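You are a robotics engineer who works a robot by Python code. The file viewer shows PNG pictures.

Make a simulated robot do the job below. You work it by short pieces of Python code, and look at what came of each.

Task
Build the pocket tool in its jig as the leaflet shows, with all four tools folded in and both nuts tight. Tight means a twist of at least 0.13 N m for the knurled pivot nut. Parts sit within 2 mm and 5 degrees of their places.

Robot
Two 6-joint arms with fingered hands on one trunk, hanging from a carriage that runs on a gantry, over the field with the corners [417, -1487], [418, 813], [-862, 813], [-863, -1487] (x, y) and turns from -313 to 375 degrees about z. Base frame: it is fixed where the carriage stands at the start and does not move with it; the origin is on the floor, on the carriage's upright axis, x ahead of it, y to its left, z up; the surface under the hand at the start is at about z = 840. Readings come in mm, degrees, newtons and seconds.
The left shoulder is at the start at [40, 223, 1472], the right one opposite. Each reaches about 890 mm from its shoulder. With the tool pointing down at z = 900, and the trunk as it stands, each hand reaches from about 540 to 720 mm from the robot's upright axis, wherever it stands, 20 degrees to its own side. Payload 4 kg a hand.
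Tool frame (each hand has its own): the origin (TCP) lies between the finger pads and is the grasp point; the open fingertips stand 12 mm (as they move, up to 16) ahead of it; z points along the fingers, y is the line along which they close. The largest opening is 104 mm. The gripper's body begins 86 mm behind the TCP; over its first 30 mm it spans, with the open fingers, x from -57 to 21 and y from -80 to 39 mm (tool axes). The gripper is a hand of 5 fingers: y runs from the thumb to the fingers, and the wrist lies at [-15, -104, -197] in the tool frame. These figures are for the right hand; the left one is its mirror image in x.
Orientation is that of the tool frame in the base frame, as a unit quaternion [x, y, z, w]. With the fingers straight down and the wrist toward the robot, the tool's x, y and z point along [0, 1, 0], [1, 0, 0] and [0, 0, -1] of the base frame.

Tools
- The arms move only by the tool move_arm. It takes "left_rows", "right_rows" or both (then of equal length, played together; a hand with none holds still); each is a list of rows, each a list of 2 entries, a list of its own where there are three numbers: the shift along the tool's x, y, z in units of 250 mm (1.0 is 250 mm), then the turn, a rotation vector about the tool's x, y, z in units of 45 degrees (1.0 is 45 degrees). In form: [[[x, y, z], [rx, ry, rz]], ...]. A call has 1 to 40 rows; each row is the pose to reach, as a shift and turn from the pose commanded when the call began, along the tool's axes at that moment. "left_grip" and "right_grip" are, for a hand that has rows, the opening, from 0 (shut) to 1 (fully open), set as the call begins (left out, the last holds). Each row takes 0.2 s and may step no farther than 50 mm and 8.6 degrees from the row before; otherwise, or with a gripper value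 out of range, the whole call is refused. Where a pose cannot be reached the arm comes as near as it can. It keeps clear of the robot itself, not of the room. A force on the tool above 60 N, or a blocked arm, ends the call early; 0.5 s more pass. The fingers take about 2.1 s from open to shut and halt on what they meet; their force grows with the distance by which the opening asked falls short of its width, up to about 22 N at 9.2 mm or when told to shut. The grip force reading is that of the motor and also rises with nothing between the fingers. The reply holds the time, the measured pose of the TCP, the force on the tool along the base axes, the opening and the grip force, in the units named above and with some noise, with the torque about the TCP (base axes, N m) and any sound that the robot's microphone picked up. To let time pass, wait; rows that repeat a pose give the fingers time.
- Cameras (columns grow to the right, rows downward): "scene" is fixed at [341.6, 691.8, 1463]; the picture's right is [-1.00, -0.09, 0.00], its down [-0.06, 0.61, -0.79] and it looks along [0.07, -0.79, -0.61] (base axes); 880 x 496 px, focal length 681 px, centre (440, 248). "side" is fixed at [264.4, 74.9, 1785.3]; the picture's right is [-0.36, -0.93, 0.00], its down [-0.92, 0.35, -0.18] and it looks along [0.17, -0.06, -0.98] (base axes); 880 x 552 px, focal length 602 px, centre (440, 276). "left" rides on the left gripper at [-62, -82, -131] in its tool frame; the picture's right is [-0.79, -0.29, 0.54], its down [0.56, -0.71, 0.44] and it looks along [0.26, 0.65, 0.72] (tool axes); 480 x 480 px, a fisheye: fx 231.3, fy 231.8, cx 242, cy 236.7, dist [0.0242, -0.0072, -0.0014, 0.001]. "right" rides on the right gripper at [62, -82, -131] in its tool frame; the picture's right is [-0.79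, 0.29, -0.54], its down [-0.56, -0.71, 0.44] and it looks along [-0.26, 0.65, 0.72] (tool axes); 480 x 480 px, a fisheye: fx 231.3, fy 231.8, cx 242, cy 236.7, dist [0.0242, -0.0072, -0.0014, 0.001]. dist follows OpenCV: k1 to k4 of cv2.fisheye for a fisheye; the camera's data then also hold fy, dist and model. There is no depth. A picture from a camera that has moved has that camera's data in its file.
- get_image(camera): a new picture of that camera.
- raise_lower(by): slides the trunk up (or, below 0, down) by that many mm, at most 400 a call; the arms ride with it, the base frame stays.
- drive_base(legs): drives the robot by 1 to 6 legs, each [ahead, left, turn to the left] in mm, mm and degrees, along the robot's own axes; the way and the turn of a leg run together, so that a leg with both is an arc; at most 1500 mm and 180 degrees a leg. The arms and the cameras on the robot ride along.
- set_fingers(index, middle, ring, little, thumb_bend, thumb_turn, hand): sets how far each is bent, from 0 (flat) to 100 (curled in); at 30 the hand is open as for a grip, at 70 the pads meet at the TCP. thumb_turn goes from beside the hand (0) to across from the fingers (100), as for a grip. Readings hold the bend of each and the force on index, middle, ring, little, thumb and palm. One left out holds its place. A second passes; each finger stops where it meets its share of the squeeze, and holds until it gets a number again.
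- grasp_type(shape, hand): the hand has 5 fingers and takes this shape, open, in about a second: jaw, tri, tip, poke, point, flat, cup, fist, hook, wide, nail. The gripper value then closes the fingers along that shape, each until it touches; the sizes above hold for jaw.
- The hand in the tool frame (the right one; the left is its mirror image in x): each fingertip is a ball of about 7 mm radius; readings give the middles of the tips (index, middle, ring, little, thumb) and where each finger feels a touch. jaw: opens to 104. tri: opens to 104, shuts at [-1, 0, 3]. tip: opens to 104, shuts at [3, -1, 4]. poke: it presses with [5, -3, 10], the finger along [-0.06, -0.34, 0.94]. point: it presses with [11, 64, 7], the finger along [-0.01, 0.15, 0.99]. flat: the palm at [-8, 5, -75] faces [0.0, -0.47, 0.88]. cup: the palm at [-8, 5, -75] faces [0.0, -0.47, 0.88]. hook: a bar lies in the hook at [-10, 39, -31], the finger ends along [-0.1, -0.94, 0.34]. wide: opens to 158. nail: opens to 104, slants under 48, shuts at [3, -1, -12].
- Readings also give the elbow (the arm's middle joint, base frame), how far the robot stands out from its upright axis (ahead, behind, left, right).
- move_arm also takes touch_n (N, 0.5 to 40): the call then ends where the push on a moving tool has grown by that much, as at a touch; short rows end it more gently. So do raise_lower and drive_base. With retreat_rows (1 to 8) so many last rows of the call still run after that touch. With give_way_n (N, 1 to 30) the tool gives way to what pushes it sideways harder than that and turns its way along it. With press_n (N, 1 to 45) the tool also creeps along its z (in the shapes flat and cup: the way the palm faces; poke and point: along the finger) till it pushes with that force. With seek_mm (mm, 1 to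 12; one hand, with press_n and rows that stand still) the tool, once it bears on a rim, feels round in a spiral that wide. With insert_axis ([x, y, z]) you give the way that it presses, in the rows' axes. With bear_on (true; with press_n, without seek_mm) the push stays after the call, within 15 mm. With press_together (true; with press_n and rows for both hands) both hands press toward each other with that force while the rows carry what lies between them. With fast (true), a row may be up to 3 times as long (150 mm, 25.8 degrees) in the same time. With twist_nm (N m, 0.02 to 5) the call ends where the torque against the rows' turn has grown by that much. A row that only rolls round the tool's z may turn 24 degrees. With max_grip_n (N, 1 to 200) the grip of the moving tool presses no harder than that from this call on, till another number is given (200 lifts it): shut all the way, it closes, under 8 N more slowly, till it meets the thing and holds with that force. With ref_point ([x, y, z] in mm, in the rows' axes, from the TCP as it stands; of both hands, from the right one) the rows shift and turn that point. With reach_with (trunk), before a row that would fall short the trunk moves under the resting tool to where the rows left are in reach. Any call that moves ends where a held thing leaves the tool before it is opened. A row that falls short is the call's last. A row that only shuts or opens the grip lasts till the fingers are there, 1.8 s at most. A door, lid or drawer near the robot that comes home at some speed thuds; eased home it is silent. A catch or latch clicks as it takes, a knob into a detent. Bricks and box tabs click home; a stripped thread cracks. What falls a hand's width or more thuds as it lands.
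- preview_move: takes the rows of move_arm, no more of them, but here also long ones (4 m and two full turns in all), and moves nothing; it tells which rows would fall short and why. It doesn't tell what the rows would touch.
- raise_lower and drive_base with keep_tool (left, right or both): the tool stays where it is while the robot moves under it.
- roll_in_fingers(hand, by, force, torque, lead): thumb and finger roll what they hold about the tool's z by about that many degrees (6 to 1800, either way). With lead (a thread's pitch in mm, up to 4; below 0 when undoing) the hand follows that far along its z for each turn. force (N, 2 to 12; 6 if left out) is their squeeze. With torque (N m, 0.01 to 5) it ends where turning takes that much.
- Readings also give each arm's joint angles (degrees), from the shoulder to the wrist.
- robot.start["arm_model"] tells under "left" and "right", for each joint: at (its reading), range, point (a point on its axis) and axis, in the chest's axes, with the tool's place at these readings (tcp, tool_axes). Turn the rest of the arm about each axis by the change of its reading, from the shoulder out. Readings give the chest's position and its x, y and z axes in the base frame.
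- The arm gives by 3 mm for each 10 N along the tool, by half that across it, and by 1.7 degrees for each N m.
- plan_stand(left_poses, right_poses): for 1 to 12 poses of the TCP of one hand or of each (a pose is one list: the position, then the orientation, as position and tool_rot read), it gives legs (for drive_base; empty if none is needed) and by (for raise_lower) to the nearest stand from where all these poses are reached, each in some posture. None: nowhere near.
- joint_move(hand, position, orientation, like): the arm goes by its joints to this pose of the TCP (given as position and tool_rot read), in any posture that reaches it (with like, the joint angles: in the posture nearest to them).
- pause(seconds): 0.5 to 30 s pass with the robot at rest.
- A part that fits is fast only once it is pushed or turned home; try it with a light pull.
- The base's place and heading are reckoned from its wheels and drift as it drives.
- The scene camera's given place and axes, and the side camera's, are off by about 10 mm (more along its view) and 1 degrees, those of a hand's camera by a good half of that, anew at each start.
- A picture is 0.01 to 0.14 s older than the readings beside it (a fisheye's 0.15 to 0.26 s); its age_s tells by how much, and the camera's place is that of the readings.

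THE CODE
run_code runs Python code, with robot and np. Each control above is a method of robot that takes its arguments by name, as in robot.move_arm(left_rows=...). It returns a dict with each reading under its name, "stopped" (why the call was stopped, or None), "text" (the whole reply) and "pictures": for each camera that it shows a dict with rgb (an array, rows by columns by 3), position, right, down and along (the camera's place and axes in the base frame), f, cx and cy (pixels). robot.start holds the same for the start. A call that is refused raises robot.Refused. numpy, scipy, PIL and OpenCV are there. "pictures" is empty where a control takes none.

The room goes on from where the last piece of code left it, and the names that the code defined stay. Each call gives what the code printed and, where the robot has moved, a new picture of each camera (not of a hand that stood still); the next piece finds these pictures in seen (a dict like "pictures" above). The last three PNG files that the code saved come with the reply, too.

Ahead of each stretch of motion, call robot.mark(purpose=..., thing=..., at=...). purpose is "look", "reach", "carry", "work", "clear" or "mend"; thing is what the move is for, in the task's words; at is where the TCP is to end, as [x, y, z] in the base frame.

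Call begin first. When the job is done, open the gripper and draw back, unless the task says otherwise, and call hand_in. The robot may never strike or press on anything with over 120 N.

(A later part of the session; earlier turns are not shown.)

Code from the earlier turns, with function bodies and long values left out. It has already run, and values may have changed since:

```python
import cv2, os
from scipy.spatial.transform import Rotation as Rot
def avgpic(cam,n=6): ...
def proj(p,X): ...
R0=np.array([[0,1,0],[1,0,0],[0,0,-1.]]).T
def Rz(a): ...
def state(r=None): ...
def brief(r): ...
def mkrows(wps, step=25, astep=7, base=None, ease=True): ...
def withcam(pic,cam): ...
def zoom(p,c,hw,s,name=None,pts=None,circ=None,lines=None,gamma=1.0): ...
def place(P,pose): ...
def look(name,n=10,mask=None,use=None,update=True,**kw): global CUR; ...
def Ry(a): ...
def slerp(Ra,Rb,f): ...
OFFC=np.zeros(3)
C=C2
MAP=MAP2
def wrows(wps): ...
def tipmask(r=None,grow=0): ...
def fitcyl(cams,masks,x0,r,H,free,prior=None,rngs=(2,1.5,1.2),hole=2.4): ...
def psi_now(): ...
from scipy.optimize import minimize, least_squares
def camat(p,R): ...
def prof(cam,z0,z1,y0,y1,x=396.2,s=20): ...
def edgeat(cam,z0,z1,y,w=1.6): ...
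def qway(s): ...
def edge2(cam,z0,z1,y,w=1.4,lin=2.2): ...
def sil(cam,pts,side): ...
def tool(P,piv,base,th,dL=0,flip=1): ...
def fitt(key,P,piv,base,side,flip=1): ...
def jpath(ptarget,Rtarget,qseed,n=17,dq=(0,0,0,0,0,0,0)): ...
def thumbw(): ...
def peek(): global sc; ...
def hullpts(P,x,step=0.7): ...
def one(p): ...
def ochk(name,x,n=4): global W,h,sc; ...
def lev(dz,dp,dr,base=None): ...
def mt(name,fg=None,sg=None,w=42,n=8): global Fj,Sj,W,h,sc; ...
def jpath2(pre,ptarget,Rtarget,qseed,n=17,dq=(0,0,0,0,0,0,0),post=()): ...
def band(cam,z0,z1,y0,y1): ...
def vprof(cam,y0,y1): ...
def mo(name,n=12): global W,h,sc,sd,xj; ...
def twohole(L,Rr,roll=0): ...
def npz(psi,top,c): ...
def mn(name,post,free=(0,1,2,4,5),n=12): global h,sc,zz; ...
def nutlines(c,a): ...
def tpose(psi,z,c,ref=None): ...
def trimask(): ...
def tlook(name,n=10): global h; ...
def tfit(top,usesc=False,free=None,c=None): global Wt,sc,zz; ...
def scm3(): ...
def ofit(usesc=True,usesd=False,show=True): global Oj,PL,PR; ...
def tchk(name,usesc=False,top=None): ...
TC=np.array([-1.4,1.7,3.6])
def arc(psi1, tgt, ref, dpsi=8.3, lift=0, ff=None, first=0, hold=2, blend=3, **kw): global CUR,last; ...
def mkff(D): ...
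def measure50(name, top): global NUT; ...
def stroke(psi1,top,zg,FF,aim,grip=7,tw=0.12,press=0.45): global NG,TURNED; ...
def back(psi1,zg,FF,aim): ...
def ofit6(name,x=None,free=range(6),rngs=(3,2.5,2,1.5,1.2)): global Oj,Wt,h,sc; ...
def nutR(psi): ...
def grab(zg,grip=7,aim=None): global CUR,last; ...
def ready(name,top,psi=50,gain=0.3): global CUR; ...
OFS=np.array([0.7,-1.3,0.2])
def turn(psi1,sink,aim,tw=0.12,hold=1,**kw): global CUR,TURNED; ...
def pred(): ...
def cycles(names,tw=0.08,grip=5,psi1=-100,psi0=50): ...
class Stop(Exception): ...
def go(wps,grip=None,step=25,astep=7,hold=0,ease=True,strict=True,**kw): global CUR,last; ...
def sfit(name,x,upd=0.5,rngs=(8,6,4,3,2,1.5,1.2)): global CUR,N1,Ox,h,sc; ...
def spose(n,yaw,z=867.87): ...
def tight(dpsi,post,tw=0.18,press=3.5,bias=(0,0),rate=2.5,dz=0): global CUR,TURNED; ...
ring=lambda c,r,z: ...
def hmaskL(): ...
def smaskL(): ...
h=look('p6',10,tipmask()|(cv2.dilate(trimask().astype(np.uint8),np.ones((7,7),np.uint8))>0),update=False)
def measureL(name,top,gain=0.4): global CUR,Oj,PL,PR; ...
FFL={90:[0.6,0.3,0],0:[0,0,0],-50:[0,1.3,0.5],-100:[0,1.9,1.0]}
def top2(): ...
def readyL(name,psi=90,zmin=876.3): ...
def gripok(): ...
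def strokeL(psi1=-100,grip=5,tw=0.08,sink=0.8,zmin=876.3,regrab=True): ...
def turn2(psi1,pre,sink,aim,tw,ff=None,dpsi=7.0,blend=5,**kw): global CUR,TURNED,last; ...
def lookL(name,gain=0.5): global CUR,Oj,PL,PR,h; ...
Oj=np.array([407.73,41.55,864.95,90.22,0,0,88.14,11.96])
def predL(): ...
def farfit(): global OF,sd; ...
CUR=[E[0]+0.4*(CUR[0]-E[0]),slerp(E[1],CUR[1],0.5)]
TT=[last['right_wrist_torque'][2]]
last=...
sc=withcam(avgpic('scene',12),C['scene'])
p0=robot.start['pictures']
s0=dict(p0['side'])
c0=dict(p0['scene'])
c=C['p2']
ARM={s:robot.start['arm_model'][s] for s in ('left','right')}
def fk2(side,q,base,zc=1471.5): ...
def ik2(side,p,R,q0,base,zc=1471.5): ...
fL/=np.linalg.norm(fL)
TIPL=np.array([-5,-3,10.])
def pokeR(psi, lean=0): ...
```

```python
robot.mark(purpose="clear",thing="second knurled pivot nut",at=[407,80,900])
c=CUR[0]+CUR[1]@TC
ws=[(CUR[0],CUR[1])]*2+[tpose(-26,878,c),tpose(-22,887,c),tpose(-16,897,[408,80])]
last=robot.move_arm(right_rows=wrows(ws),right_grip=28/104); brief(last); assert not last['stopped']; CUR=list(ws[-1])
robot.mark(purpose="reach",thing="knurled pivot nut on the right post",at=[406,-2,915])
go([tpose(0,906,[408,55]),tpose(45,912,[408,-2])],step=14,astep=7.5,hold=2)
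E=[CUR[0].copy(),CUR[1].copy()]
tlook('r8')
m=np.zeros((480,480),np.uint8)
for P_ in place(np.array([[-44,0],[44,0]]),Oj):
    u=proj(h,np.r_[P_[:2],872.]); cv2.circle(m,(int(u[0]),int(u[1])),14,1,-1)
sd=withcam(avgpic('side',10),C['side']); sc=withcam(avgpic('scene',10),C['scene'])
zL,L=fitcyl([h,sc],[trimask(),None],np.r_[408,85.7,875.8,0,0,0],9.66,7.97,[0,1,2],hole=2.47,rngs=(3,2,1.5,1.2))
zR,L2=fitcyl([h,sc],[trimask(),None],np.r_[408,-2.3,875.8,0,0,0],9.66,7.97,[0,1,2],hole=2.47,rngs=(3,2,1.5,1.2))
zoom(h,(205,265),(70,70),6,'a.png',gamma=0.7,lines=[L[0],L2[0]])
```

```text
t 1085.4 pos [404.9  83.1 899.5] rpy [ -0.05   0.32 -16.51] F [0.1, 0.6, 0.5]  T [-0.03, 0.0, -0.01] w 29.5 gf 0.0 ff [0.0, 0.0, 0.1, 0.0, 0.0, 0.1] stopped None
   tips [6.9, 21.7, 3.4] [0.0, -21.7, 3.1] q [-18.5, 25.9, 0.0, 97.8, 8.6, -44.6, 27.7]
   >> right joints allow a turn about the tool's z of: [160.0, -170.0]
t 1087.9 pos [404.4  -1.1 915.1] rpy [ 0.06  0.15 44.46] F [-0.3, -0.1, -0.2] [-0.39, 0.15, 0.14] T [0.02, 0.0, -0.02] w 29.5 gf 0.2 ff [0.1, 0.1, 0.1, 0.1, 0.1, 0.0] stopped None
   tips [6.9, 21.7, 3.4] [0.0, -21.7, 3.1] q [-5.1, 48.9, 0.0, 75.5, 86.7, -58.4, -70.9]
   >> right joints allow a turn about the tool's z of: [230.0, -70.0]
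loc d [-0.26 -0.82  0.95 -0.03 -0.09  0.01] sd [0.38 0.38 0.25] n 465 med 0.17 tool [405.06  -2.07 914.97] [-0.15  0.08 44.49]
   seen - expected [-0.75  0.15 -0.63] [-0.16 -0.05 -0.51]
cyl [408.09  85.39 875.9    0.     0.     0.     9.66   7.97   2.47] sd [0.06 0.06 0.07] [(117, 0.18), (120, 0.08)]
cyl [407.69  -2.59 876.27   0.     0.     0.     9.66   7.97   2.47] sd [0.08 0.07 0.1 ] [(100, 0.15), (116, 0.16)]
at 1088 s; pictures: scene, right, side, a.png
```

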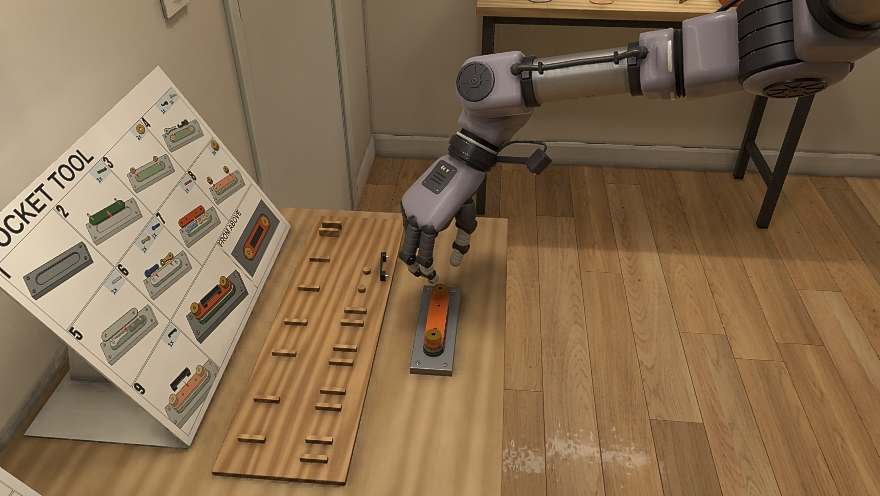

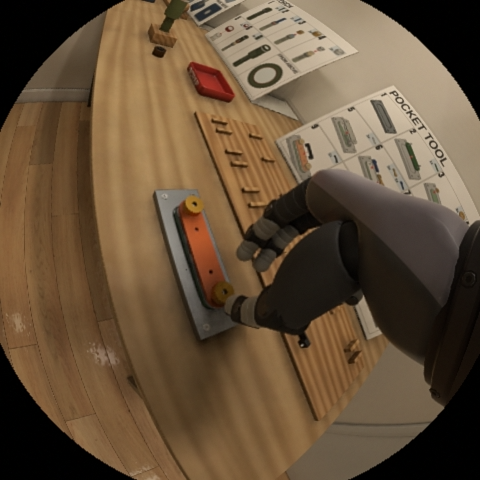

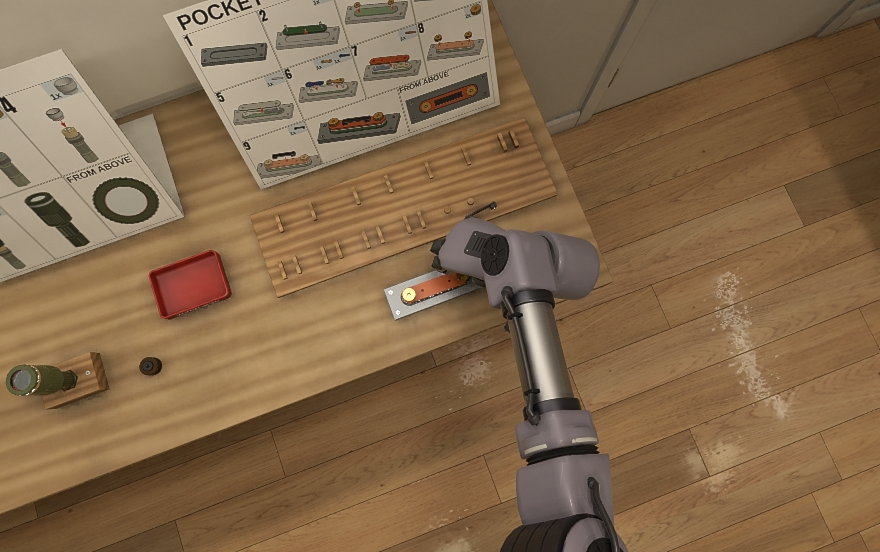

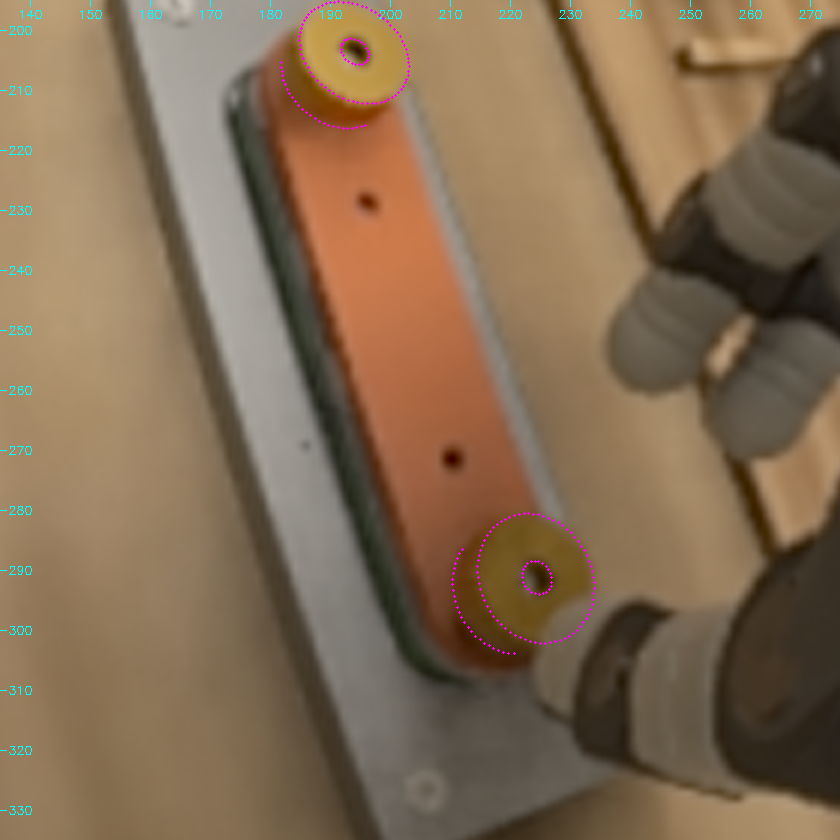

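```python
import time
from PIL import Image
for c in ['scene','side','right']:
    p=avgpic(c,4)
    Image.fromarray(np.clip(p['rgb'],0,255).astype(np.uint8)).save(f'/tmp/v_{c}.png')
print({k:v for k,v in last.items() if k not in ('pictures','text')})
print(last['text'])
```

```text
{'stopped': None, 'time': 1087.9, 'left_position': [599.1, 830.3, 1099.0], 'left_tool_rot': [0.711, 0.704, 0.0, 0.0], 'left_ft_force': [-0.8, 0.5, -0.5], 'left_mean force': [0.41, 0.23, -0.07], 'left_wrist_torque': [0.01, 0.02, 0.04], 'left_grip_width': 103.7, 'left_grasp_force': 0.0, 'left_shape': 'jaw', 'left_bend': [30.0, 30.0, 30.0, 30.0, 30.0, 98.0], 'left_finger forces': [0.0, 0.1, 0.0, 0.1, 0.0, 0.0], 'left_fingertips': [[-10.4, 58.2, 2.9], [9.8, 59.4, 3.6], [31.0, 59.3, -0.5], [55.0, 55.0, -19.0], [0.1, -59.7, 2.0]], 'left_joint angles': [19.4, 7.0, 0.0, 102.4, 6.7, -84.6, 1.5], 'left_elbow': [213.1, 792.0, 1156.2], 'right_position': [404.4, -1.1, 915.1], 'right_tool_rot': [0.387, 0.922, -0.001, -0.001], 'right_ft_force': [-0.3, -0.1, -0.2], 'right_mean force': [-0.39, 0.15, 0.14], 'right_wrist_torque': [0.02, 0.0, -0.02], 'right_grip_width': 29.5, 'right_grasp_force': 0.2, 'right_shape': 'tri', 'right_bend': [59.0, 59.0, 95.0, 96.0, 58.0, 100.0], 'right_finger forces': [0.1, 0.1, 0.1, 0.1, 0.1, 0.0], 'right_fingertips': [[6.9, 21.7, 3.4], [-10.1, 21.8, 3.4], [-26.3, -7.3, -56.4], [-42.5, -10.2, -62.4], [0.0, -21.7, 3.1]], 'right_joint angles': [-5.1, 48.9, 0.0, 75.5, 86.7, -58.4, -70.9], 'right_elbow': [75.1, 41.3, 1243.7], "right joints allow a turn about the tool's z of": [230.0, -70.0], 'trunk travel left (down, up)': [-724.0, 76.0], 'robot x, y, heading': [28.8, 527.2, -0.3], 'stands out': [642.0, 94.0, 371.0, 668.0], 'chest position': [30.3, 528.8, 1471.5], 'chest axes': [[1.0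, -0.0097, 0.0], [0.0097, 1.0, 0.0], [0.0, 0.0, 1.0]]}
time: 1087.9
left_position: [599.1, 830.3, 1099.0]
left_tool_rot: [0.711, 0.704, 0.0, 0.0]
left_ft_force: [-0.8, 0.5, -0.5]
left_mean force: [0.41, 0.23, -0.07]
left_wrist_torque: [0.01, 0.02, 0.04]
left_grip_width: 103.7
left_grasp_force: 0.0
left_shape: jaw
left_bend: [30.0, 30.0, 30.0, 30.0, 30.0, 98.0]
left_finger forces: [0.0, 0.1, 0.0, 0.1, 0.0, 0.0]
left_fingertips: [[-10.4, 58.2, 2.9], [9.8, 59.4, 3.6], [31.0, 59.3, -0.5], [55.0, 55.0, -19.0], [0.1, -59.7, 2.0]]
left_joint angles: [19.4, 7.0, 0.0, 102.4, 6.7, -84.6, 1.5]
left_elbow: [213.1, 792.0, 1156.2]
right_position: [404.4, -1.1, 915.1]
right_tool_rot: [0.387, 0.922, -0.001, -0.001]
right_ft_force: [-0.3, -0.1, -0.2]
right_mean force: [-0.39, 0.15, 0.14]
right_wrist_torque: [0.02, 0.0, -0.02]
right_grip_width: 29.5
right_grasp_force: 0.2
right_shape: tri
right_bend: [59.0, 59.0, 95.0, 96.0, 58.0, 100.0]
right_finger forces: [0.1, 0.1, 0.1, 0.1, 0.1, 0.0]
right_fingertips: [[6.9, 21.7, 3.4], [-10.1, 21.8, 3.4], [-26.3, -7.3, -56.4], [-42.5, -10.2, -62.4], [0.0, -21.7, 3.1]]
right_joint angles: [-5.1, 48.9, 0.0, 75.5, 86.7, -58.4, -70.9]
right_elbow: [75.1, 41.3, 1243.7]
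right joints allow a turn about the tool's z of: [230.0, -70.0]
trunk travel left (down, up): [-724.0, 76.0]
robot x, y, heading: [28.8, 527.2, -0.3]
stands out: [642.0, 94.0, 371.0, 668.0]
chest position: [30.3, 528.8, 1471.5]
chest axes: [[1.0, -0.0097, 0.0], [0.0097, 1.0, 0.0], [0.0, 0.0, 1.0]]
at 1088 s; pictures: v_scene.png, v_side.png, v_right.png
```

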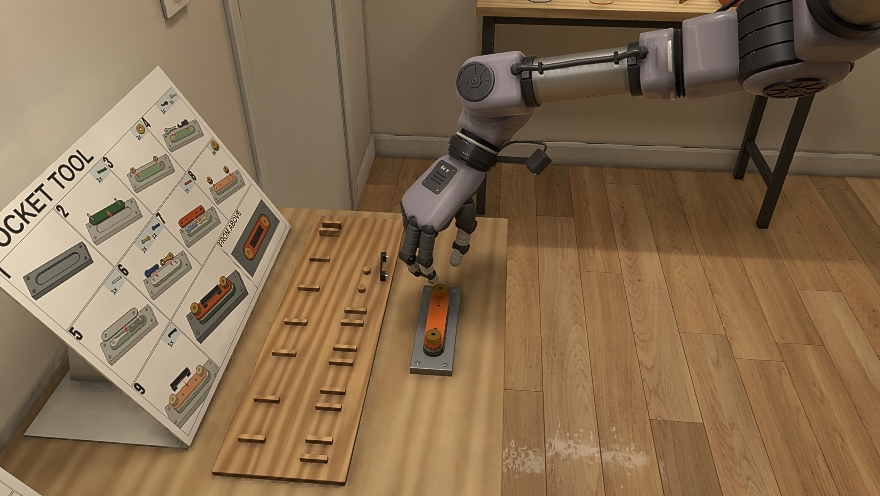

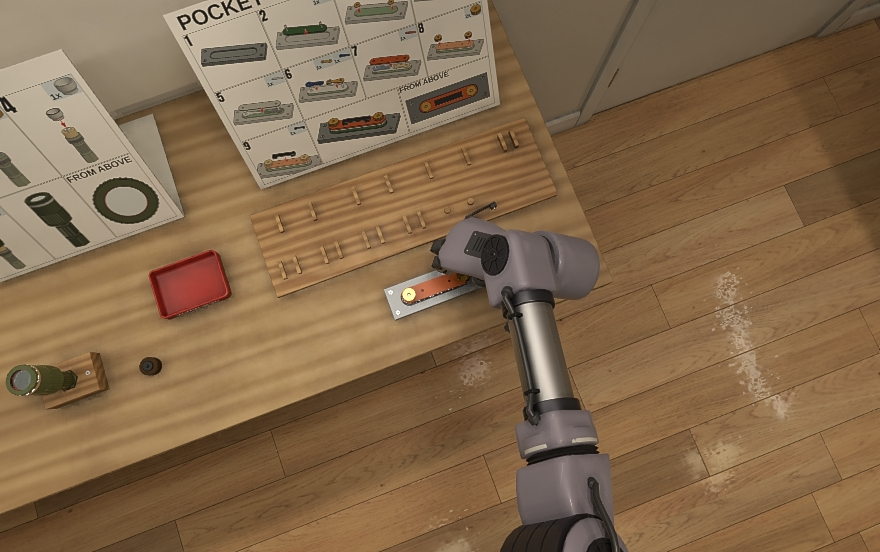

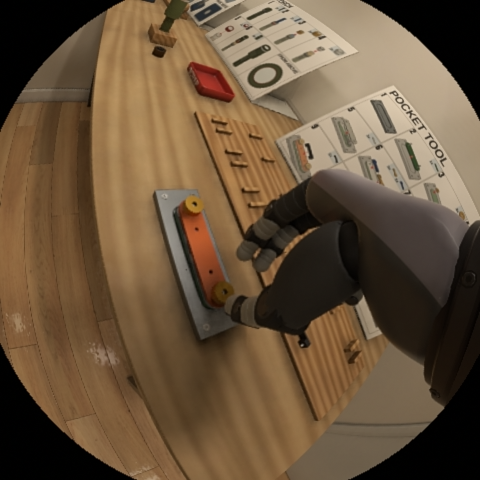

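```python
print(np.array(ARM['left']['range']).tolist()); print(np.array(ARM['right']['range']).tolist())
N1=np.array([407.69,-2.59]); N2=np.array([408.09,85.39])
def rng_right(base):
    out=[]; q=np.array([10,10,0,70,40,-55,-30.])
    for ps in range(-30,121,10):
        p,R=tpose(ps,874,N1); best=None
        for q0 in (q,[10,10,0,70,40,-55,-30],[-5,49,0,75,87,-58,-71]):
            qq,e=ik2('right',p,R,q0,base)
            if best is None or e<best[1]: best=(qq,e)
            if e<0.1: break
        if best[1]<0.3: out.append((ps,np.round(best[0]).astype(int).tolist())); q=best[0]
    return out
def rng_left(base):
    out=[]; q=np.array([15,-15,0,65,41,-57,-74.])
    for ps in range(-90,31,15):
        R=pokeR(ps); p=np.r_[N2,876.]-R@TIPL; best=None
        for q0 in (q,[15,-15,0,65,41,-57,-74],[19,7,0,102,7,-84,1]):
            qq,e=ik2('left',p,R,q0,base)
            if best is None or e<best[1]: best=(qq,e)
            if e<0.1: break
        if best[1]<0.3: out.append((ps,np.round(best[0]).astype(int).tolist())); q=best[0]
    return out
for base in [(-100,130,0),(-100,80,0),(-150,130,0),(-120,200,-10),(-120,0,10)]:
    print(base); 
    for a in rng_right(base): print('   R',a)
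    for a in rng_left(base): print('   L',a)
```

```text
[[-66.0, 170.0], [-23.0, 147.0], [0.0, 0.0], [2.0, 144.0], [-164.0, 164.0], [-115.0, 115.0], [-172.0, 172.0]]
[[-66.0, 170.0], [-23.0, 147.0], [0.0, 0.0], [2.0, 144.0], [-164.0, 164.0], [-115.0, 115.0], [-172.0, 172.0]]
(-100, 130, 0)
   R (-30, [7, -21, 0, 65, -53, -48, 55])
   R (-20, [6, -21, 0, 69, -45, -44, 40])
   R (-10, [5, -19, 0, 72, -34, -43, 23])
   R (0, [5, -18, 0, 75, -22, -44, 6])
   R (10, [5, -16, 0, 78, -11, -47, -9])
   R (20, [6, -14, 0, 79, 0, -51, -23])
   R (30, [8, -11, 0, 79, 9, -55, -35])
   R (40, [10, -9, 0, 78, 17, -60, -45])
   R (50, [12, -7, 0, 76, 23, -65, -55])
   R (60, [15, -5, 0, 73, 28, -70, -65])
   R (70, [18, -4, 0, 69, 31, -75, -74])
   R (80, [22, -4, 0, 63, 33, -80, -83])
   R (90, [27, -4, 0, 57, 34, -84, -92])
   R (100, [31, -4, 0, 49, 33, -87, -102])
   R (110, [37, -4, 0, 38, 32, -88, -112])
   L (-75, [26, -14, 0, 51, 46, -66, -85])
   L (-60, [16, -17, 0, 64, 40, -57, -74])
   L (-45, [9, -21, 0, 71, 30, -45, -63])
   L (0, [-1, -23, 0, 74, 148, 18, -165])
(-100, 80, 0)
   R (10, [6, -22, 0, 74, -19, -44, -6])
   R (20, [7, -20, 0, 76, -8, -48, -21])
   R (30, [8, -18, 0, 76, 2, -53, -33])
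   R (40, [10, -15, 0, 76, 10, -58, -44])
   R (50, [13, -13, 0, 74, 16, -63, -54])
   R (60, [15, -12, 0, 71, 22, -68, -64])
   R (70, [19, -10, 0, 67, 25, -73, -73])
   R (80, [23, -9, 0, 62, 28, -77, -82])
   R (90, [27, -9, 0, 55, 29, -81, -90])
   R (100, [32, -9, 0, 47, 30, -84, -100])
   R (110, [38, -9, 0, 36, 29, -85, -109])
   L (-90, [42, -8, 0, 24, 54, -73, -104])
   L (-75, [24, -9, 0, 55, 50, -70, -86])
   L (-60, [15, -11, 0, 68, 45, -60, -74])
   L (-45, [8, -15, 0, 76, 36, -49, -63])
   L (-30, [2, -21, 0, 78, 22, -36, -50])
(-150, 130, 0)
   R (-30, [17, -19, 0, 53, -53, -47, 60])
   R (-20, [15, -18, 0, 57, -44, -44, 44])
   R (-10, [14, -17, 0, 61, -34, -42, 28])
   R (0, [14, -16, 0, 64, -22, -42, 10])
   R (10, [14, -14, 0, 66, -10, -44, -6])
   R (20, [15, -12, 0, 67, 1, -48, -21])
   R (30, [17, -10, 0, 67, 10, -52, -34])
   R (40, [19, -8, 0, 66, 18, -57, -46])
   R (50, [22, -6, 0, 62, 25, -61, -56])
   R (60, [26, -5, 0, 58, 30, -66, -67])
   R (70, [30, -4, 0, 51, 33, -70, -77])
   R (80, [36, -3, 0, 42, 35, -72, -88])
   R (90, [46, -3, 0, 21, 37, -71, -102])
   L (-60, [28, -14, 0, 47, 46, -51, -78])
   L (-45, [19, -18, 0, 58, 34, -41, -63])
(-120, 200, -10)
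   R (-30, [15, -20, 0, 55, -49, -43, 48])
   R (-20, [14, -20, 0, 59, -38, -41, 31])
   R (-10, [14, -18, 0, 62, -26, -41, 13])
   R (0, [14, -17, 0, 65, -14, -43, -4])
   R (10, [15, -15, 0, 66, -3, -47, -19])
   R (20, [17, -13, 0, 67, 7, -51, -33])
   R (30, [19, -11, 0, 65, 15, -56, -45])
   R (40, [22, -9, 0, 62, 22, -60, -55])
   R (50, [25, -7, 0, 58, 27, -65, -66])
   R (60, [29, -6, 0, 52, 31, -69, -76])
   R (70, [35, -6, 0, 43, 33, -72, -86])
   R (80, [43, -5, 0, 27, 35, -72, -98])
   L (-75, [26, -12, 0, 52, 48, -59, -80])
   L (-60, [17, -15, 0, 63, 39, -49, -67])
   L (-45, [10, -20, 0, 68, 26, -36, -53])
(-120, 0, 10)
   R (0, [8, -23, 0, 66, -41, -41, 29])
   R (10, [7, -22, 0, 70, -29, -42, 11])
   R (20, [8, -20, 0, 72, -17, -44, -6])
   R (30, [9, -18, 0, 74, -6, -48, -20])
   R (40, [10, -16, 0, 75, 4, -53, -33])
   R (50, [12, -13, 0, 74, 12, -58, -44])
   R (60, [15, -11, 0, 72, 18, -63, -55])
   R (70, [18, -10, 0, 69, 23, -68, -64])
   R (80, [21, -9, 0, 64, 27, -72, -73])
   R (90, [25, -8, 0, 58, 30, -77, -82])
   R (100, [30, -7, 0, 51, 31, -80, -92])
   R (110, [35, -7, 0, 41, 31, -82, -101])
   R (120, [45, -8, 0, 23, 31, -80, -113])
   L (-60, [28, -10, 0, 49, 50, -63, -84])
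   L (-45, [18, -13, 0, 63, 43, -54, -71])
   L (-30, [11, -17, 0, 70, 32, -42, -58])
   L (-15, [6, -23, 0, 71, 14, -29, -41])
at 1088 s; pictures: none, as the robot has not moved
```

```python
robot.mark(purpose='reach',thing='right pivot nut, with the left hand holding the pocket tool down',at=[404,-1,915])
t0=time.time()
last=robot.drive_base(legs=[[-127,-398,0]],keep_tool='right'); brief(last)
print(last['robot x, y, heading'],last['left_position'],last['left_joint angles'],last['chest position'],time.time()-t0)
```

```text
t 1096.8 pos [401.8 -10.9 914.7] rpy [-0.04  0.11 44.1 ] F [1.0, -0.3, -0.4]  T [0.01, -0.03, -0.02] w 29.5 gf 0.1 ff [0.0, 0.1, 0.1, 0.1, 0.0, 0.0] stopped None
   tips [6.9, 21.7, 3.4] [0.0, -21.7, 3.1] q [9.9, -9.6, 0.0, 85.1, 17.2, -69.1, -48.0]
[-104.9, 124.0, -1.0] [470.6, 425.7, 1099.4] [19.4, 7.0, 0.0, 102.4, 6.7, -84.6, 1.5] [-101.2, 125.7, 1471.5] 7.534313440322876
at 1097 s; pictures: scene, right, left, side
```

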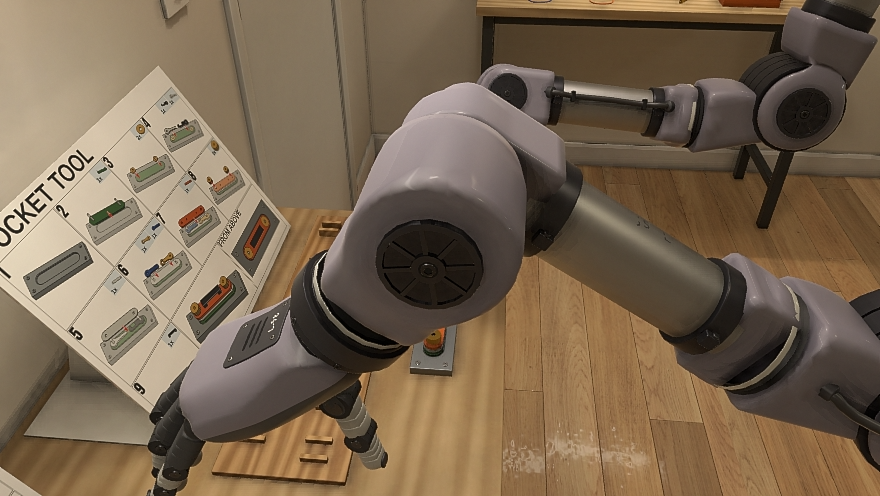

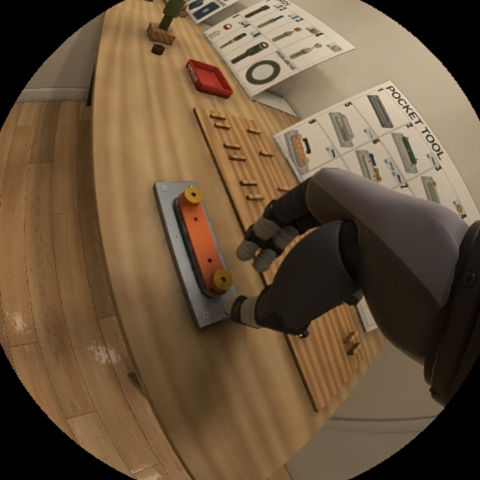

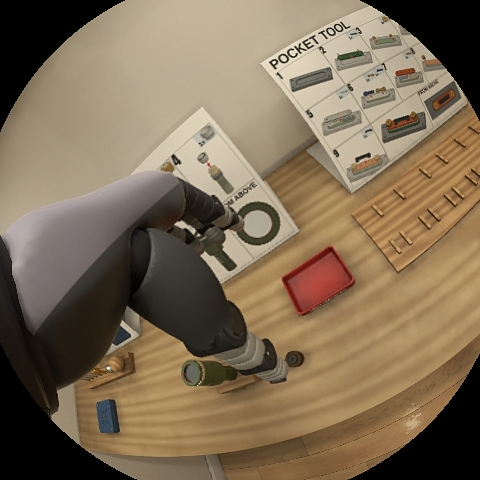

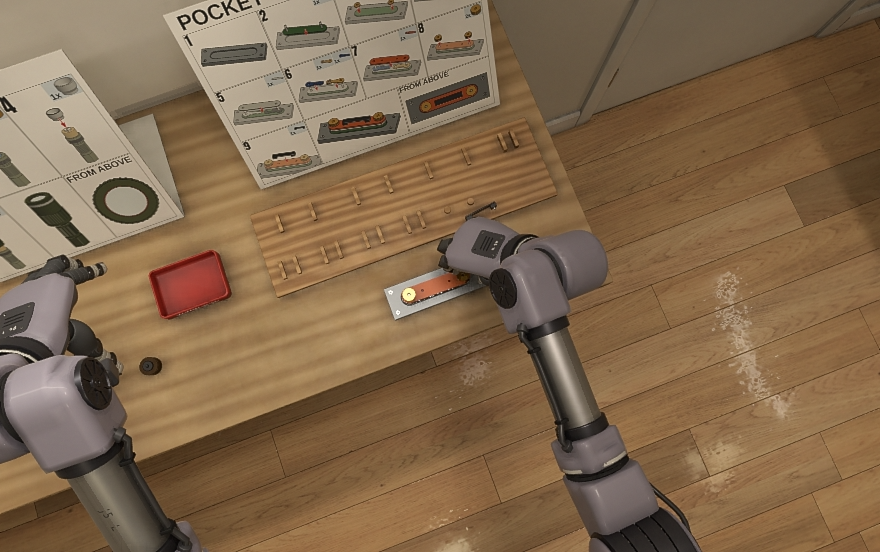

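```python
pm,Rm=state(); CUR=[pm+OFS,Rm]
nm=np.zeros((480,480),np.uint8); cv2.circle(nm,(243,280),20,1,-1)
big=cv2.dilate(trimask().astype(np.uint8),np.ones((9,9),np.uint8))>0
h=look('b1',12,tipmask()|big|(nm>0),spos=8,srot=0.6,search=12)
print('seen',CUR[0],'measured',pm,'diff',CUR[0]-pm,'rot',np.degrees(Rot.from_matrix(CUR[1]@Rm.T).as_rotvec()))
L=[place(m(y)[0],y) for k,(m,y) in MAP.items()]
zoom(h,(240,250),(130,170),3,'a.png',gamma=0.8,lines=L)
print(MAP.keys(),OFFC)
```

```text
loc d [-1.21  3.89  0.46 -0.51 -0.4   0.09] sd [0.52 0.5  0.28] n 453 med 0.19 tool [402.03 -13.06 914.08] [-0.17 -0.39 44.2 ]
   seen - expected [-0.47 -0.86 -0.82] [ 0.25 -0.45  0.1 ]
seen [402.03 -13.06 914.08] measured [401.8 -10.9 914.7] diff [ 0.23 -2.16 -0.62] rot [ 0.25 -0.45  0.1 ]
dict_keys(['jig', 'board']) [0. 0. 0.]
at 1097 s; pictures: a.png
```

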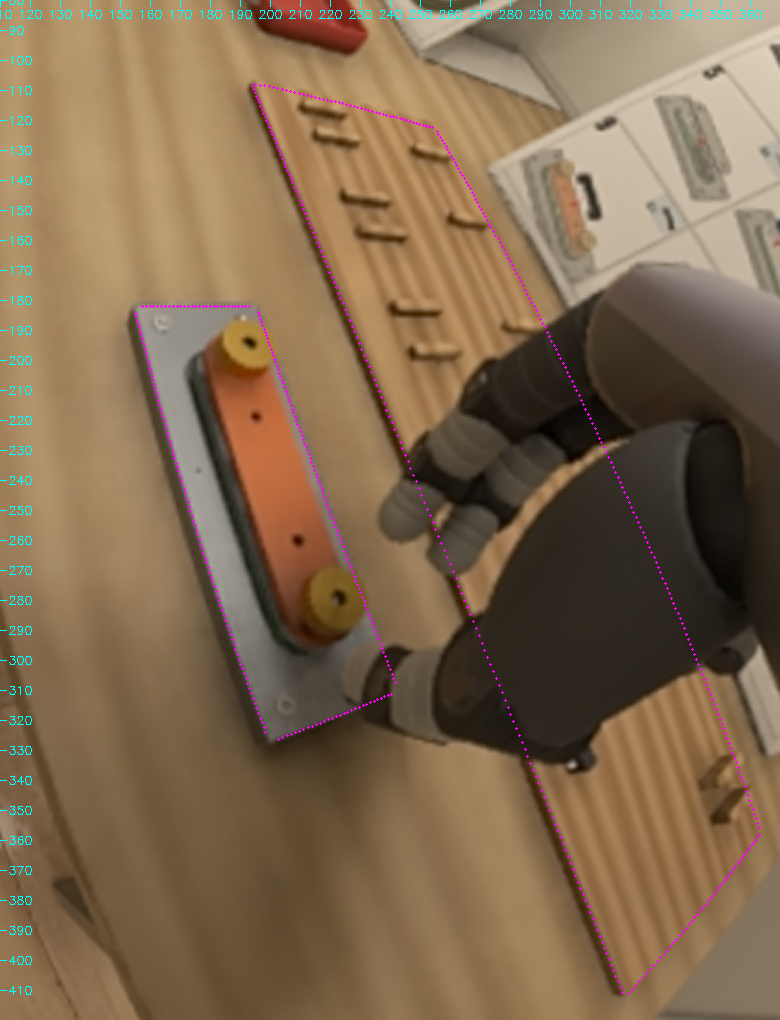

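```python
def stateL(r=None):
    r=r or last
    return np.array(r['left_position'],float), Rot.from_quat(r['left_tool_rot']).as_matrix()
def briefL(r):
    p,R=stateL(r); print('  L pos',p,'tip',p+R@TIPL,'F',r['left_ft_force'],r.get('left_mean force',''),'T',r['left_wrist_torque'],'ff',r['left_finger forces'],'q',r['left_joint angles'],'touch',r.get('left_touch'))
OFS=np.array([0.4,-1.8,-0.3])
pl,Rl=stateL(); CURL=[pl+OFS,Rl]
def pokepose(tip,psi=-60): R=pokeR(psi); return (np.array(tip,float)-R@TIPL,R)
def both(wl,wr,step=40,astep=8,hold=2):
    rl=mkrows(wl,step,astep,base=CURL); n=len(rl)
    # right rows: same number, eased
    p0,Rb=CUR; p1,R1=wr; w=np.ones(n); w[0]=w[-1]=0.5; s=np.cumsum(w)/w.sum()
    rr=wrows([(p0+(p1-p0)*f,slerp(Rb,R1,f)) for f in s])
    return rl+[rl[-1]]*hold, rr+[rr[-1]]*hold
wl=[pokepose([412,130,945]),pokepose([408.1,85.4,900])]
wr=tpose(50,893,N1)
rl,rr=both(wl,wr); print(len(rl))
r=robot.preview_move(left_rows=rl,right_rows=rr); print(r['text'])
```

```text
13
left hand would fall short: row 8, 9, 10, 11, 12, 13 (row 8: the arm would meet the robot's body; short by 4.0 mm and 1.0 degrees; another posture of the arm reaches the last pose; with reach_with the robot looks for a place from which the rows are in reach)
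left fingertips at the last pose, as now bent (base frame): [[430.0, 36.0, 928.0], [448.0, 45.0, 926.0], [466.0, 57.0, 929.0], [483.0, 78.0, 943.0], [383.0, 137.0, 889.0]]
right fingertips at the last pose, as now bent (base frame): [[413.0, 20.0, 893.0], [427.0, 10.0, 893.0], [421.0, -22.0, 953.0], [431.0, -35.0, 959.0], [391.0, -17.0, 894.0]]
at 1097 s; pictures: scene, side
```

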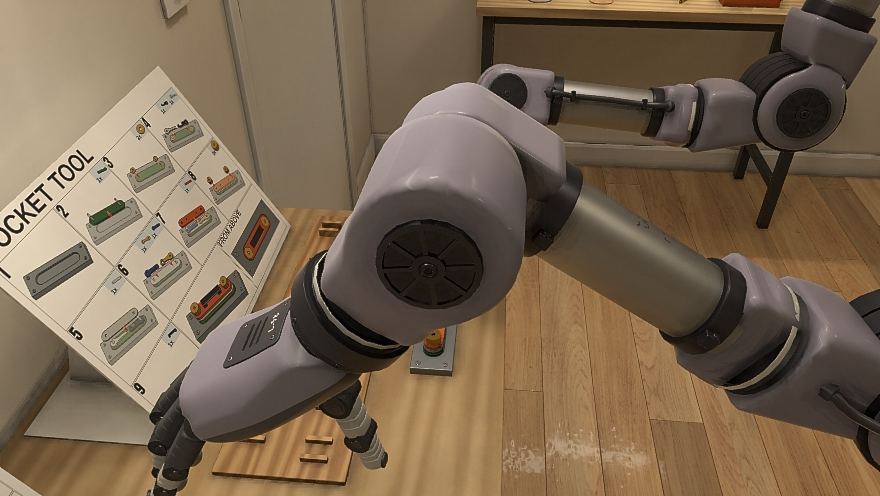

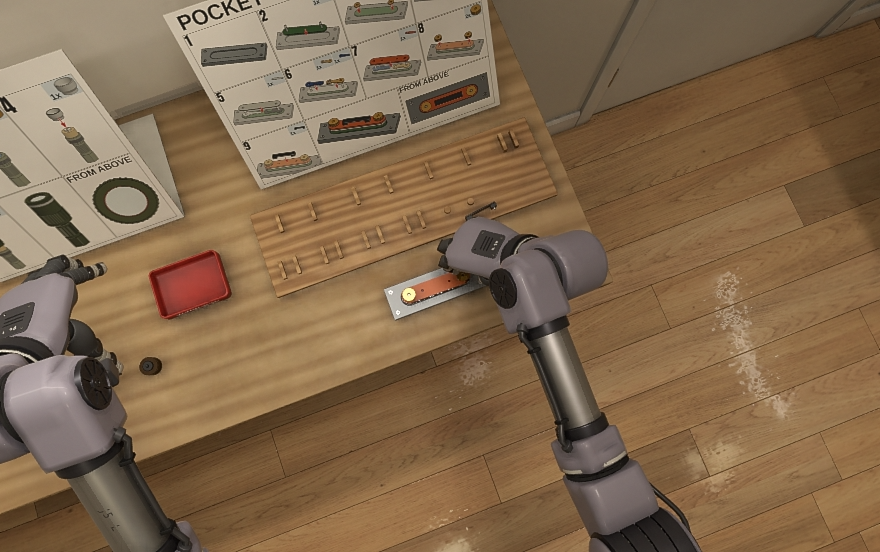

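```python
robot.mark(purpose='reach',thing='tight left nut (to hold the pocket tool down in the jig)',at=[408,85,900])
last=robot.grasp_type(shape='poke',hand='left'); briefL(last); print(last['left_fingertips'])
def prevL(wl,wr=None):
    rl=mkrows(wl,40,8,base=CURL); kw={}
    if wr is not None:
        rl,rr=both(wl,wr,hold=0); kw['right_rows']=rr
    r=robot.preview_move(left_rows=rl,**kw); print(len(rl),[l for l in r['text'].split('\n') if 'fingertips' not in l])
for ps in (-45,-60,-70,-80):
    print(ps); prevL([pokepose([412,130,945],ps),pokepose([408.1,85.4,876],ps)],tpose(30,875,N1))
```

```text
L pos [ 470.4  425.5 1099.3] tip [ 467.34  420.56 1089.29] F [0.4, 0.3, 0.4]  T [-0.03, -0.03, 0.0] ff [0.0, 0.0, 0.0, 0.0, 0.1, 0.0] q [19.3, 7.0, 0.0, 102.4, 6.7, -84.6, 1.5] touch None
[[-5.0, 2.2, 3.7], [9.2, -3.2, -45.1], [26.0, -6.6, -51.8], [43.0, -9.2, -55.4], [-13.6, 0.2, -36.0]]
-45
12 ["left hand would fall short: row 6, 7, 8, 9, 10, 11, 12 (row 6: the arm would meet the robot's body; short by 3.0 mm and 0.0 degrees; another posture of the arm reaches the last pose; with reach_with the robot looks for a place from which the rows are in reach)", "right hand would fall short: row 8, 9, 10, 11, 12 (row 8: the arm would meet the robot's body; short by 6.0 mm and 2.0 degrees; another posture of the arm reaches the last pose; with reach_with the robot looks for a place from which the rows are in reach)"]
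-60
12 ["left hand would fall short: row 9, 10, 11, 12 (row 9: the arm would meet the robot's body; short by 26.0 mm and 5.0 degrees; another posture of the arm reaches the last pose; with reach_with the robot looks for a place from which the rows are in reach)", "right hand would fall short: row 8, 9, 10, 11, 12 (row 8: the arm would meet the robot's body; short by 6.0 mm and 2.0 degrees; another posture of the arm reaches the last pose; with reach_with the robot looks for a place from which the rows are in reach)"]
-70
13 ["left hand would fall short: row 11, 12, 13 (row 11: the arm would meet the robot's body; short by 13.0 mm and 1.0 degrees; another posture of the arm reaches the last pose; with reach_with the robot looks for a place from which the rows are in reach)", "right hand would fall short: row 8, 9, 10, 11, 12, 13 (row 8: the arm would meet the robot's body; short by 4.0 mm and 1.0 degrees; another posture of the arm reaches the last pose; with reach_with the robot looks for a place from which the rows are in reach)"]
-80
14 ["right hand would fall short: row 9, 10, 11, 12, 13, 14 (row 9: the arm would meet the robot's body; short by 6.0 mm and 2.0 degrees; another posture of the arm reaches the last pose; with reach_with the robot looks for a place from which the rows are in reach)"]
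at 1098 s; pictures: scene, left, side
```

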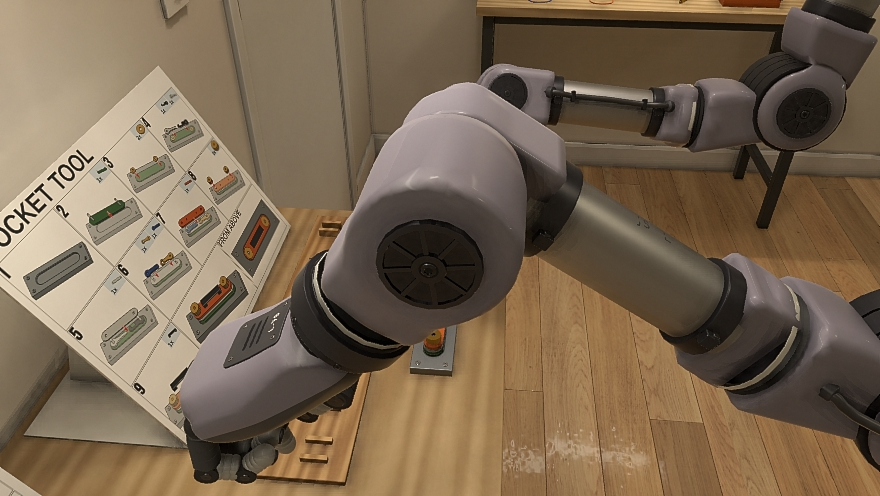

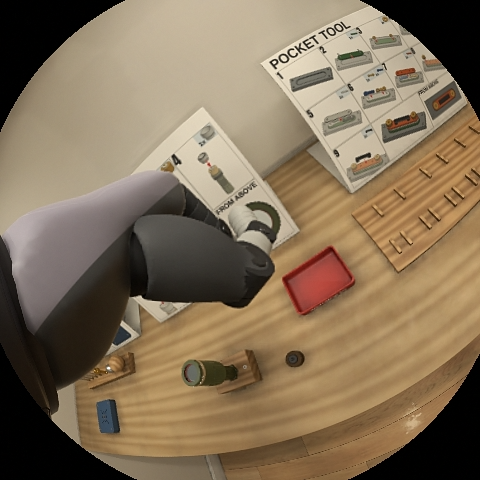

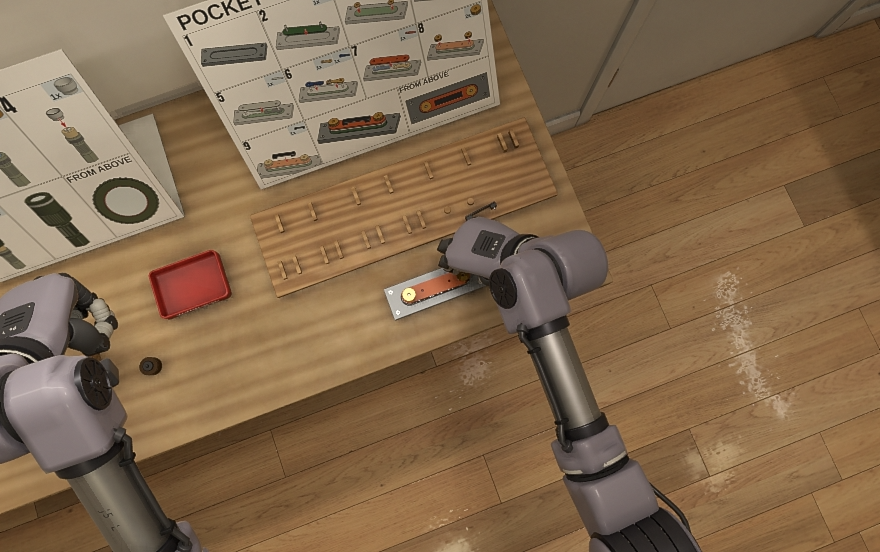

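```python
BASE=(-101.2,125.7,-1.3)
print(last['chest axes'],last['left_elbow'],last['right_elbow'])
BASE=(-101.2,125.7,np.degrees(np.arctan2(last['chest axes'][0][1],last['chest axes'][0][0])))
print(BASE, fk2('right',last['right_joint angles'],BASE)[0], fk2('left',last['left_joint angles'],BASE)[0])
def chestpts(side,q):
    _,_,P=fk2(side,q,(0,0,0),0); return P
def okrows(side,wps):
    rows=mkrows(wps,400,90,base=CURL if side=='left' else CUR,ease=False)
    r=robot.preview_move(**{side+'_rows':rows}); return [l for l in r['text'].split('\n') if 'fingertips' not in l]
for ps in (40,38,36,34,32,30):
    t=tpose(ps,874,N1); q,e=ik2('right',t[0]-OFS,t[1],[10,-9,0,78,17,-60,-45],BASE)
    print('R',ps,np.round(q,1),np.round(chestpts('right',q)[[3,5]]).tolist(),okrows('right',[t])[0][:110])
for ps in (-85,-80,-78,-76,-74,-72,-70):
    t=pokepose([408.1,85.4,876],ps); q,e=ik2('left',t[0]-OFS,t[1],[26,-14,0,51,46,-66,-85],BASE)
    print('L',ps,np.round(q,1),np.round(chestpts('left',q)[[3,5]]).tolist(),okrows('left',[t])[0][:110])
```

```text
[[0.9999, -0.0157, 0.0], [0.0157, 0.9999, 0.0], [0.0, 0.0, 1.0]] [85.1, 388.1, 1153.8] [26.4, -41.8, 1142.3]
(-101.2, 125.7, np.float64(-0.8995597809705685)) [401.41 -10.88 915.05] [ 469.64  424.74 1099.26]
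R 40 [ 10.4 -10.6   0.   77.1  15.3 -59.9 -46.1] [[131.0, -160.0, -327.0], [439.0, -198.0, -396.0]] every row is in reach
R 38 [ 10.  -11.    0.   77.4  13.9 -58.9 -44. ] [[128.0, -157.0, -327.0], [436.0, -196.0, -396.0]] every row is in reach
R 36 [  9.5 -11.4   0.   77.6  12.4 -57.9 -41.9] [[126.0, -155.0, -328.0], [434.0, -193.0, -396.0]] right hand would fall short: row 1 (row 1: the arm would meet the robot's body; short by 7.0 mm and 2.0 degree
R 34 [  9.1 -11.9   0.   77.8  10.9 -56.9 -39.7] [[123.0, -152.0, -328.0], [431.0, -190.0, -396.0]] right hand would fall short: row 1 (row 1: the arm would meet the robot's body; short by 13.0 mm and 4.0 degre
R 32 [  8.7 -12.3   0.   78.    9.3 -55.9 -37.5] [[121.0, -149.0, -328.0], [429.0, -188.0, -396.0]] right hand would fall short: row 1 (row 1: the arm would meet the robot's body; short by 17.0 mm and 5.0 degre
R 30 [  8.4 -12.8   0.   78.1   7.7 -54.9 -35.3] [[119.0, -147.0, -328.0], [426.0, -185.0, -396.0]] right hand would fall short: row 1 (row 1: the arm would meet the robot's body; short by 19.0 mm and 7.0 degre
L -85 [ 34.  -11.3   0.   37.6  50.6 -70.3 -94.6] [[254.0, 156.0, -263.0], [524.0, 137.0, -436.0]] every row is in reach
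L -80 [ 28.7 -11.8   0.   46.6  48.9 -68.9 -89.1] [[228.0, 153.0, -281.0], [509.0, 138.0, -436.0]] every row is in reach
L -78 [ 27.  -12.    0.   49.4  48.3 -68.  -87.2] [[220.0, 151.0, -286.0], [503.0, 138.0, -436.0]] every row is in reach
L -76 [ 25.3 -12.3   0.   52.   47.6 -67.  -85.5] [[211.0, 150.0, -291.0], [497.0, 137.0, -436.0]] every row is in reach
L -74 [ 23.8 -12.6   0.   54.2  46.9 -66.  -83.8] [[203.0, 148.0, -295.0], [491.0, 137.0, -436.0]] left hand would fall short: row 2 (row 2: the arm would meet the robot's body; short by 37.0 mm and 7.0 degree
L -72 [ 22.4 -12.9   0.   56.3  46.2 -64.8 -82.2] [[196.0, 146.0, -299.0], [485.0, 136.0, -436.0]] left hand would fall short: row 2 (row 2: the arm would meet the robot's body; short by 65.0 mm and 12.0 degre
L -70 [ 21.  -13.2   0.   58.3  45.4 -63.7 -80.6] [[189.0, 144.0, -302.0], [480.0, 135.0, -436.0]] left hand would fall short: row 2 (row 2: the arm would meet the robot's body; short by 78.0 mm and 14.0 degre
at 1098 s; pictures: scene, side
```

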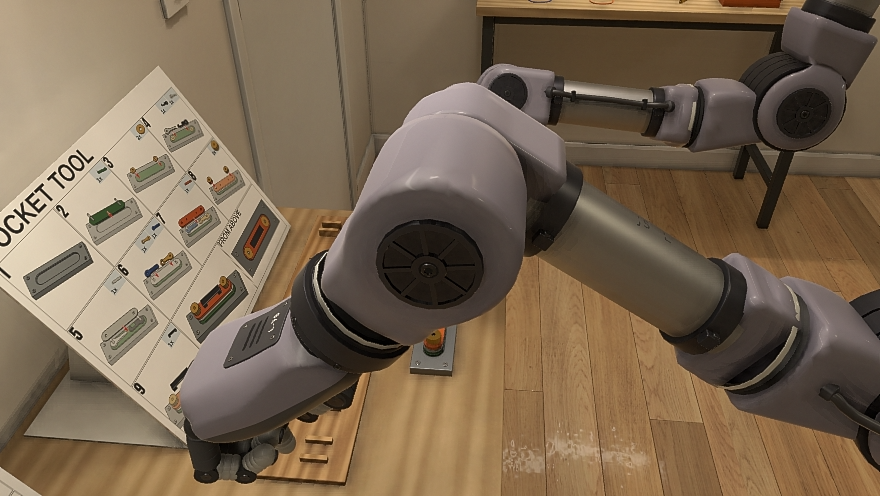

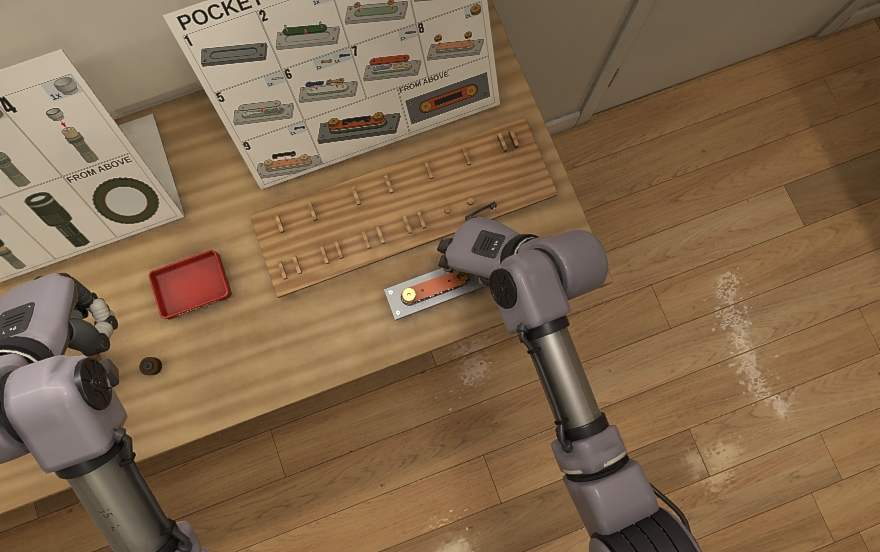

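```python
def prev2(tl,tr_list):
    rl=mkrows([pokepose([412,150,960],-82),tl],60,12,base=CURL,ease=False); n=len(rl)
    rr=wrows([CUR]*n+tr_list); rl=rl+[rl[-1]]*len(tr_list)
    r=robot.preview_move(left_rows=rl,right_rows=rr); print(n,r['text'])
tl=pokepose([408.1,85.4,876],-82)
prev2(tl,[tpose(ps,874,N1) for ps in (44,52,60,68,76,84,92,100)])
```

```text
9 every row is in reach
left fingertips at the last pose, as now bent (base frame): [[406.0, 82.0, 884.0], [422.0, 107.0, 928.0], [437.0, 115.0, 931.0], [453.0, 121.0, 933.0], [400.0, 98.0, 921.0]]
right fingertips at the last pose, as now bent (base frame): [[395.0, 17.0, 874.0], [412.0, 21.0, 874.0], [433.0, -4.0, 934.0], [450.0, -4.0, 940.0], [410.0, -24.0, 875.0]]
at 1098 s; pictures: scene, side
```

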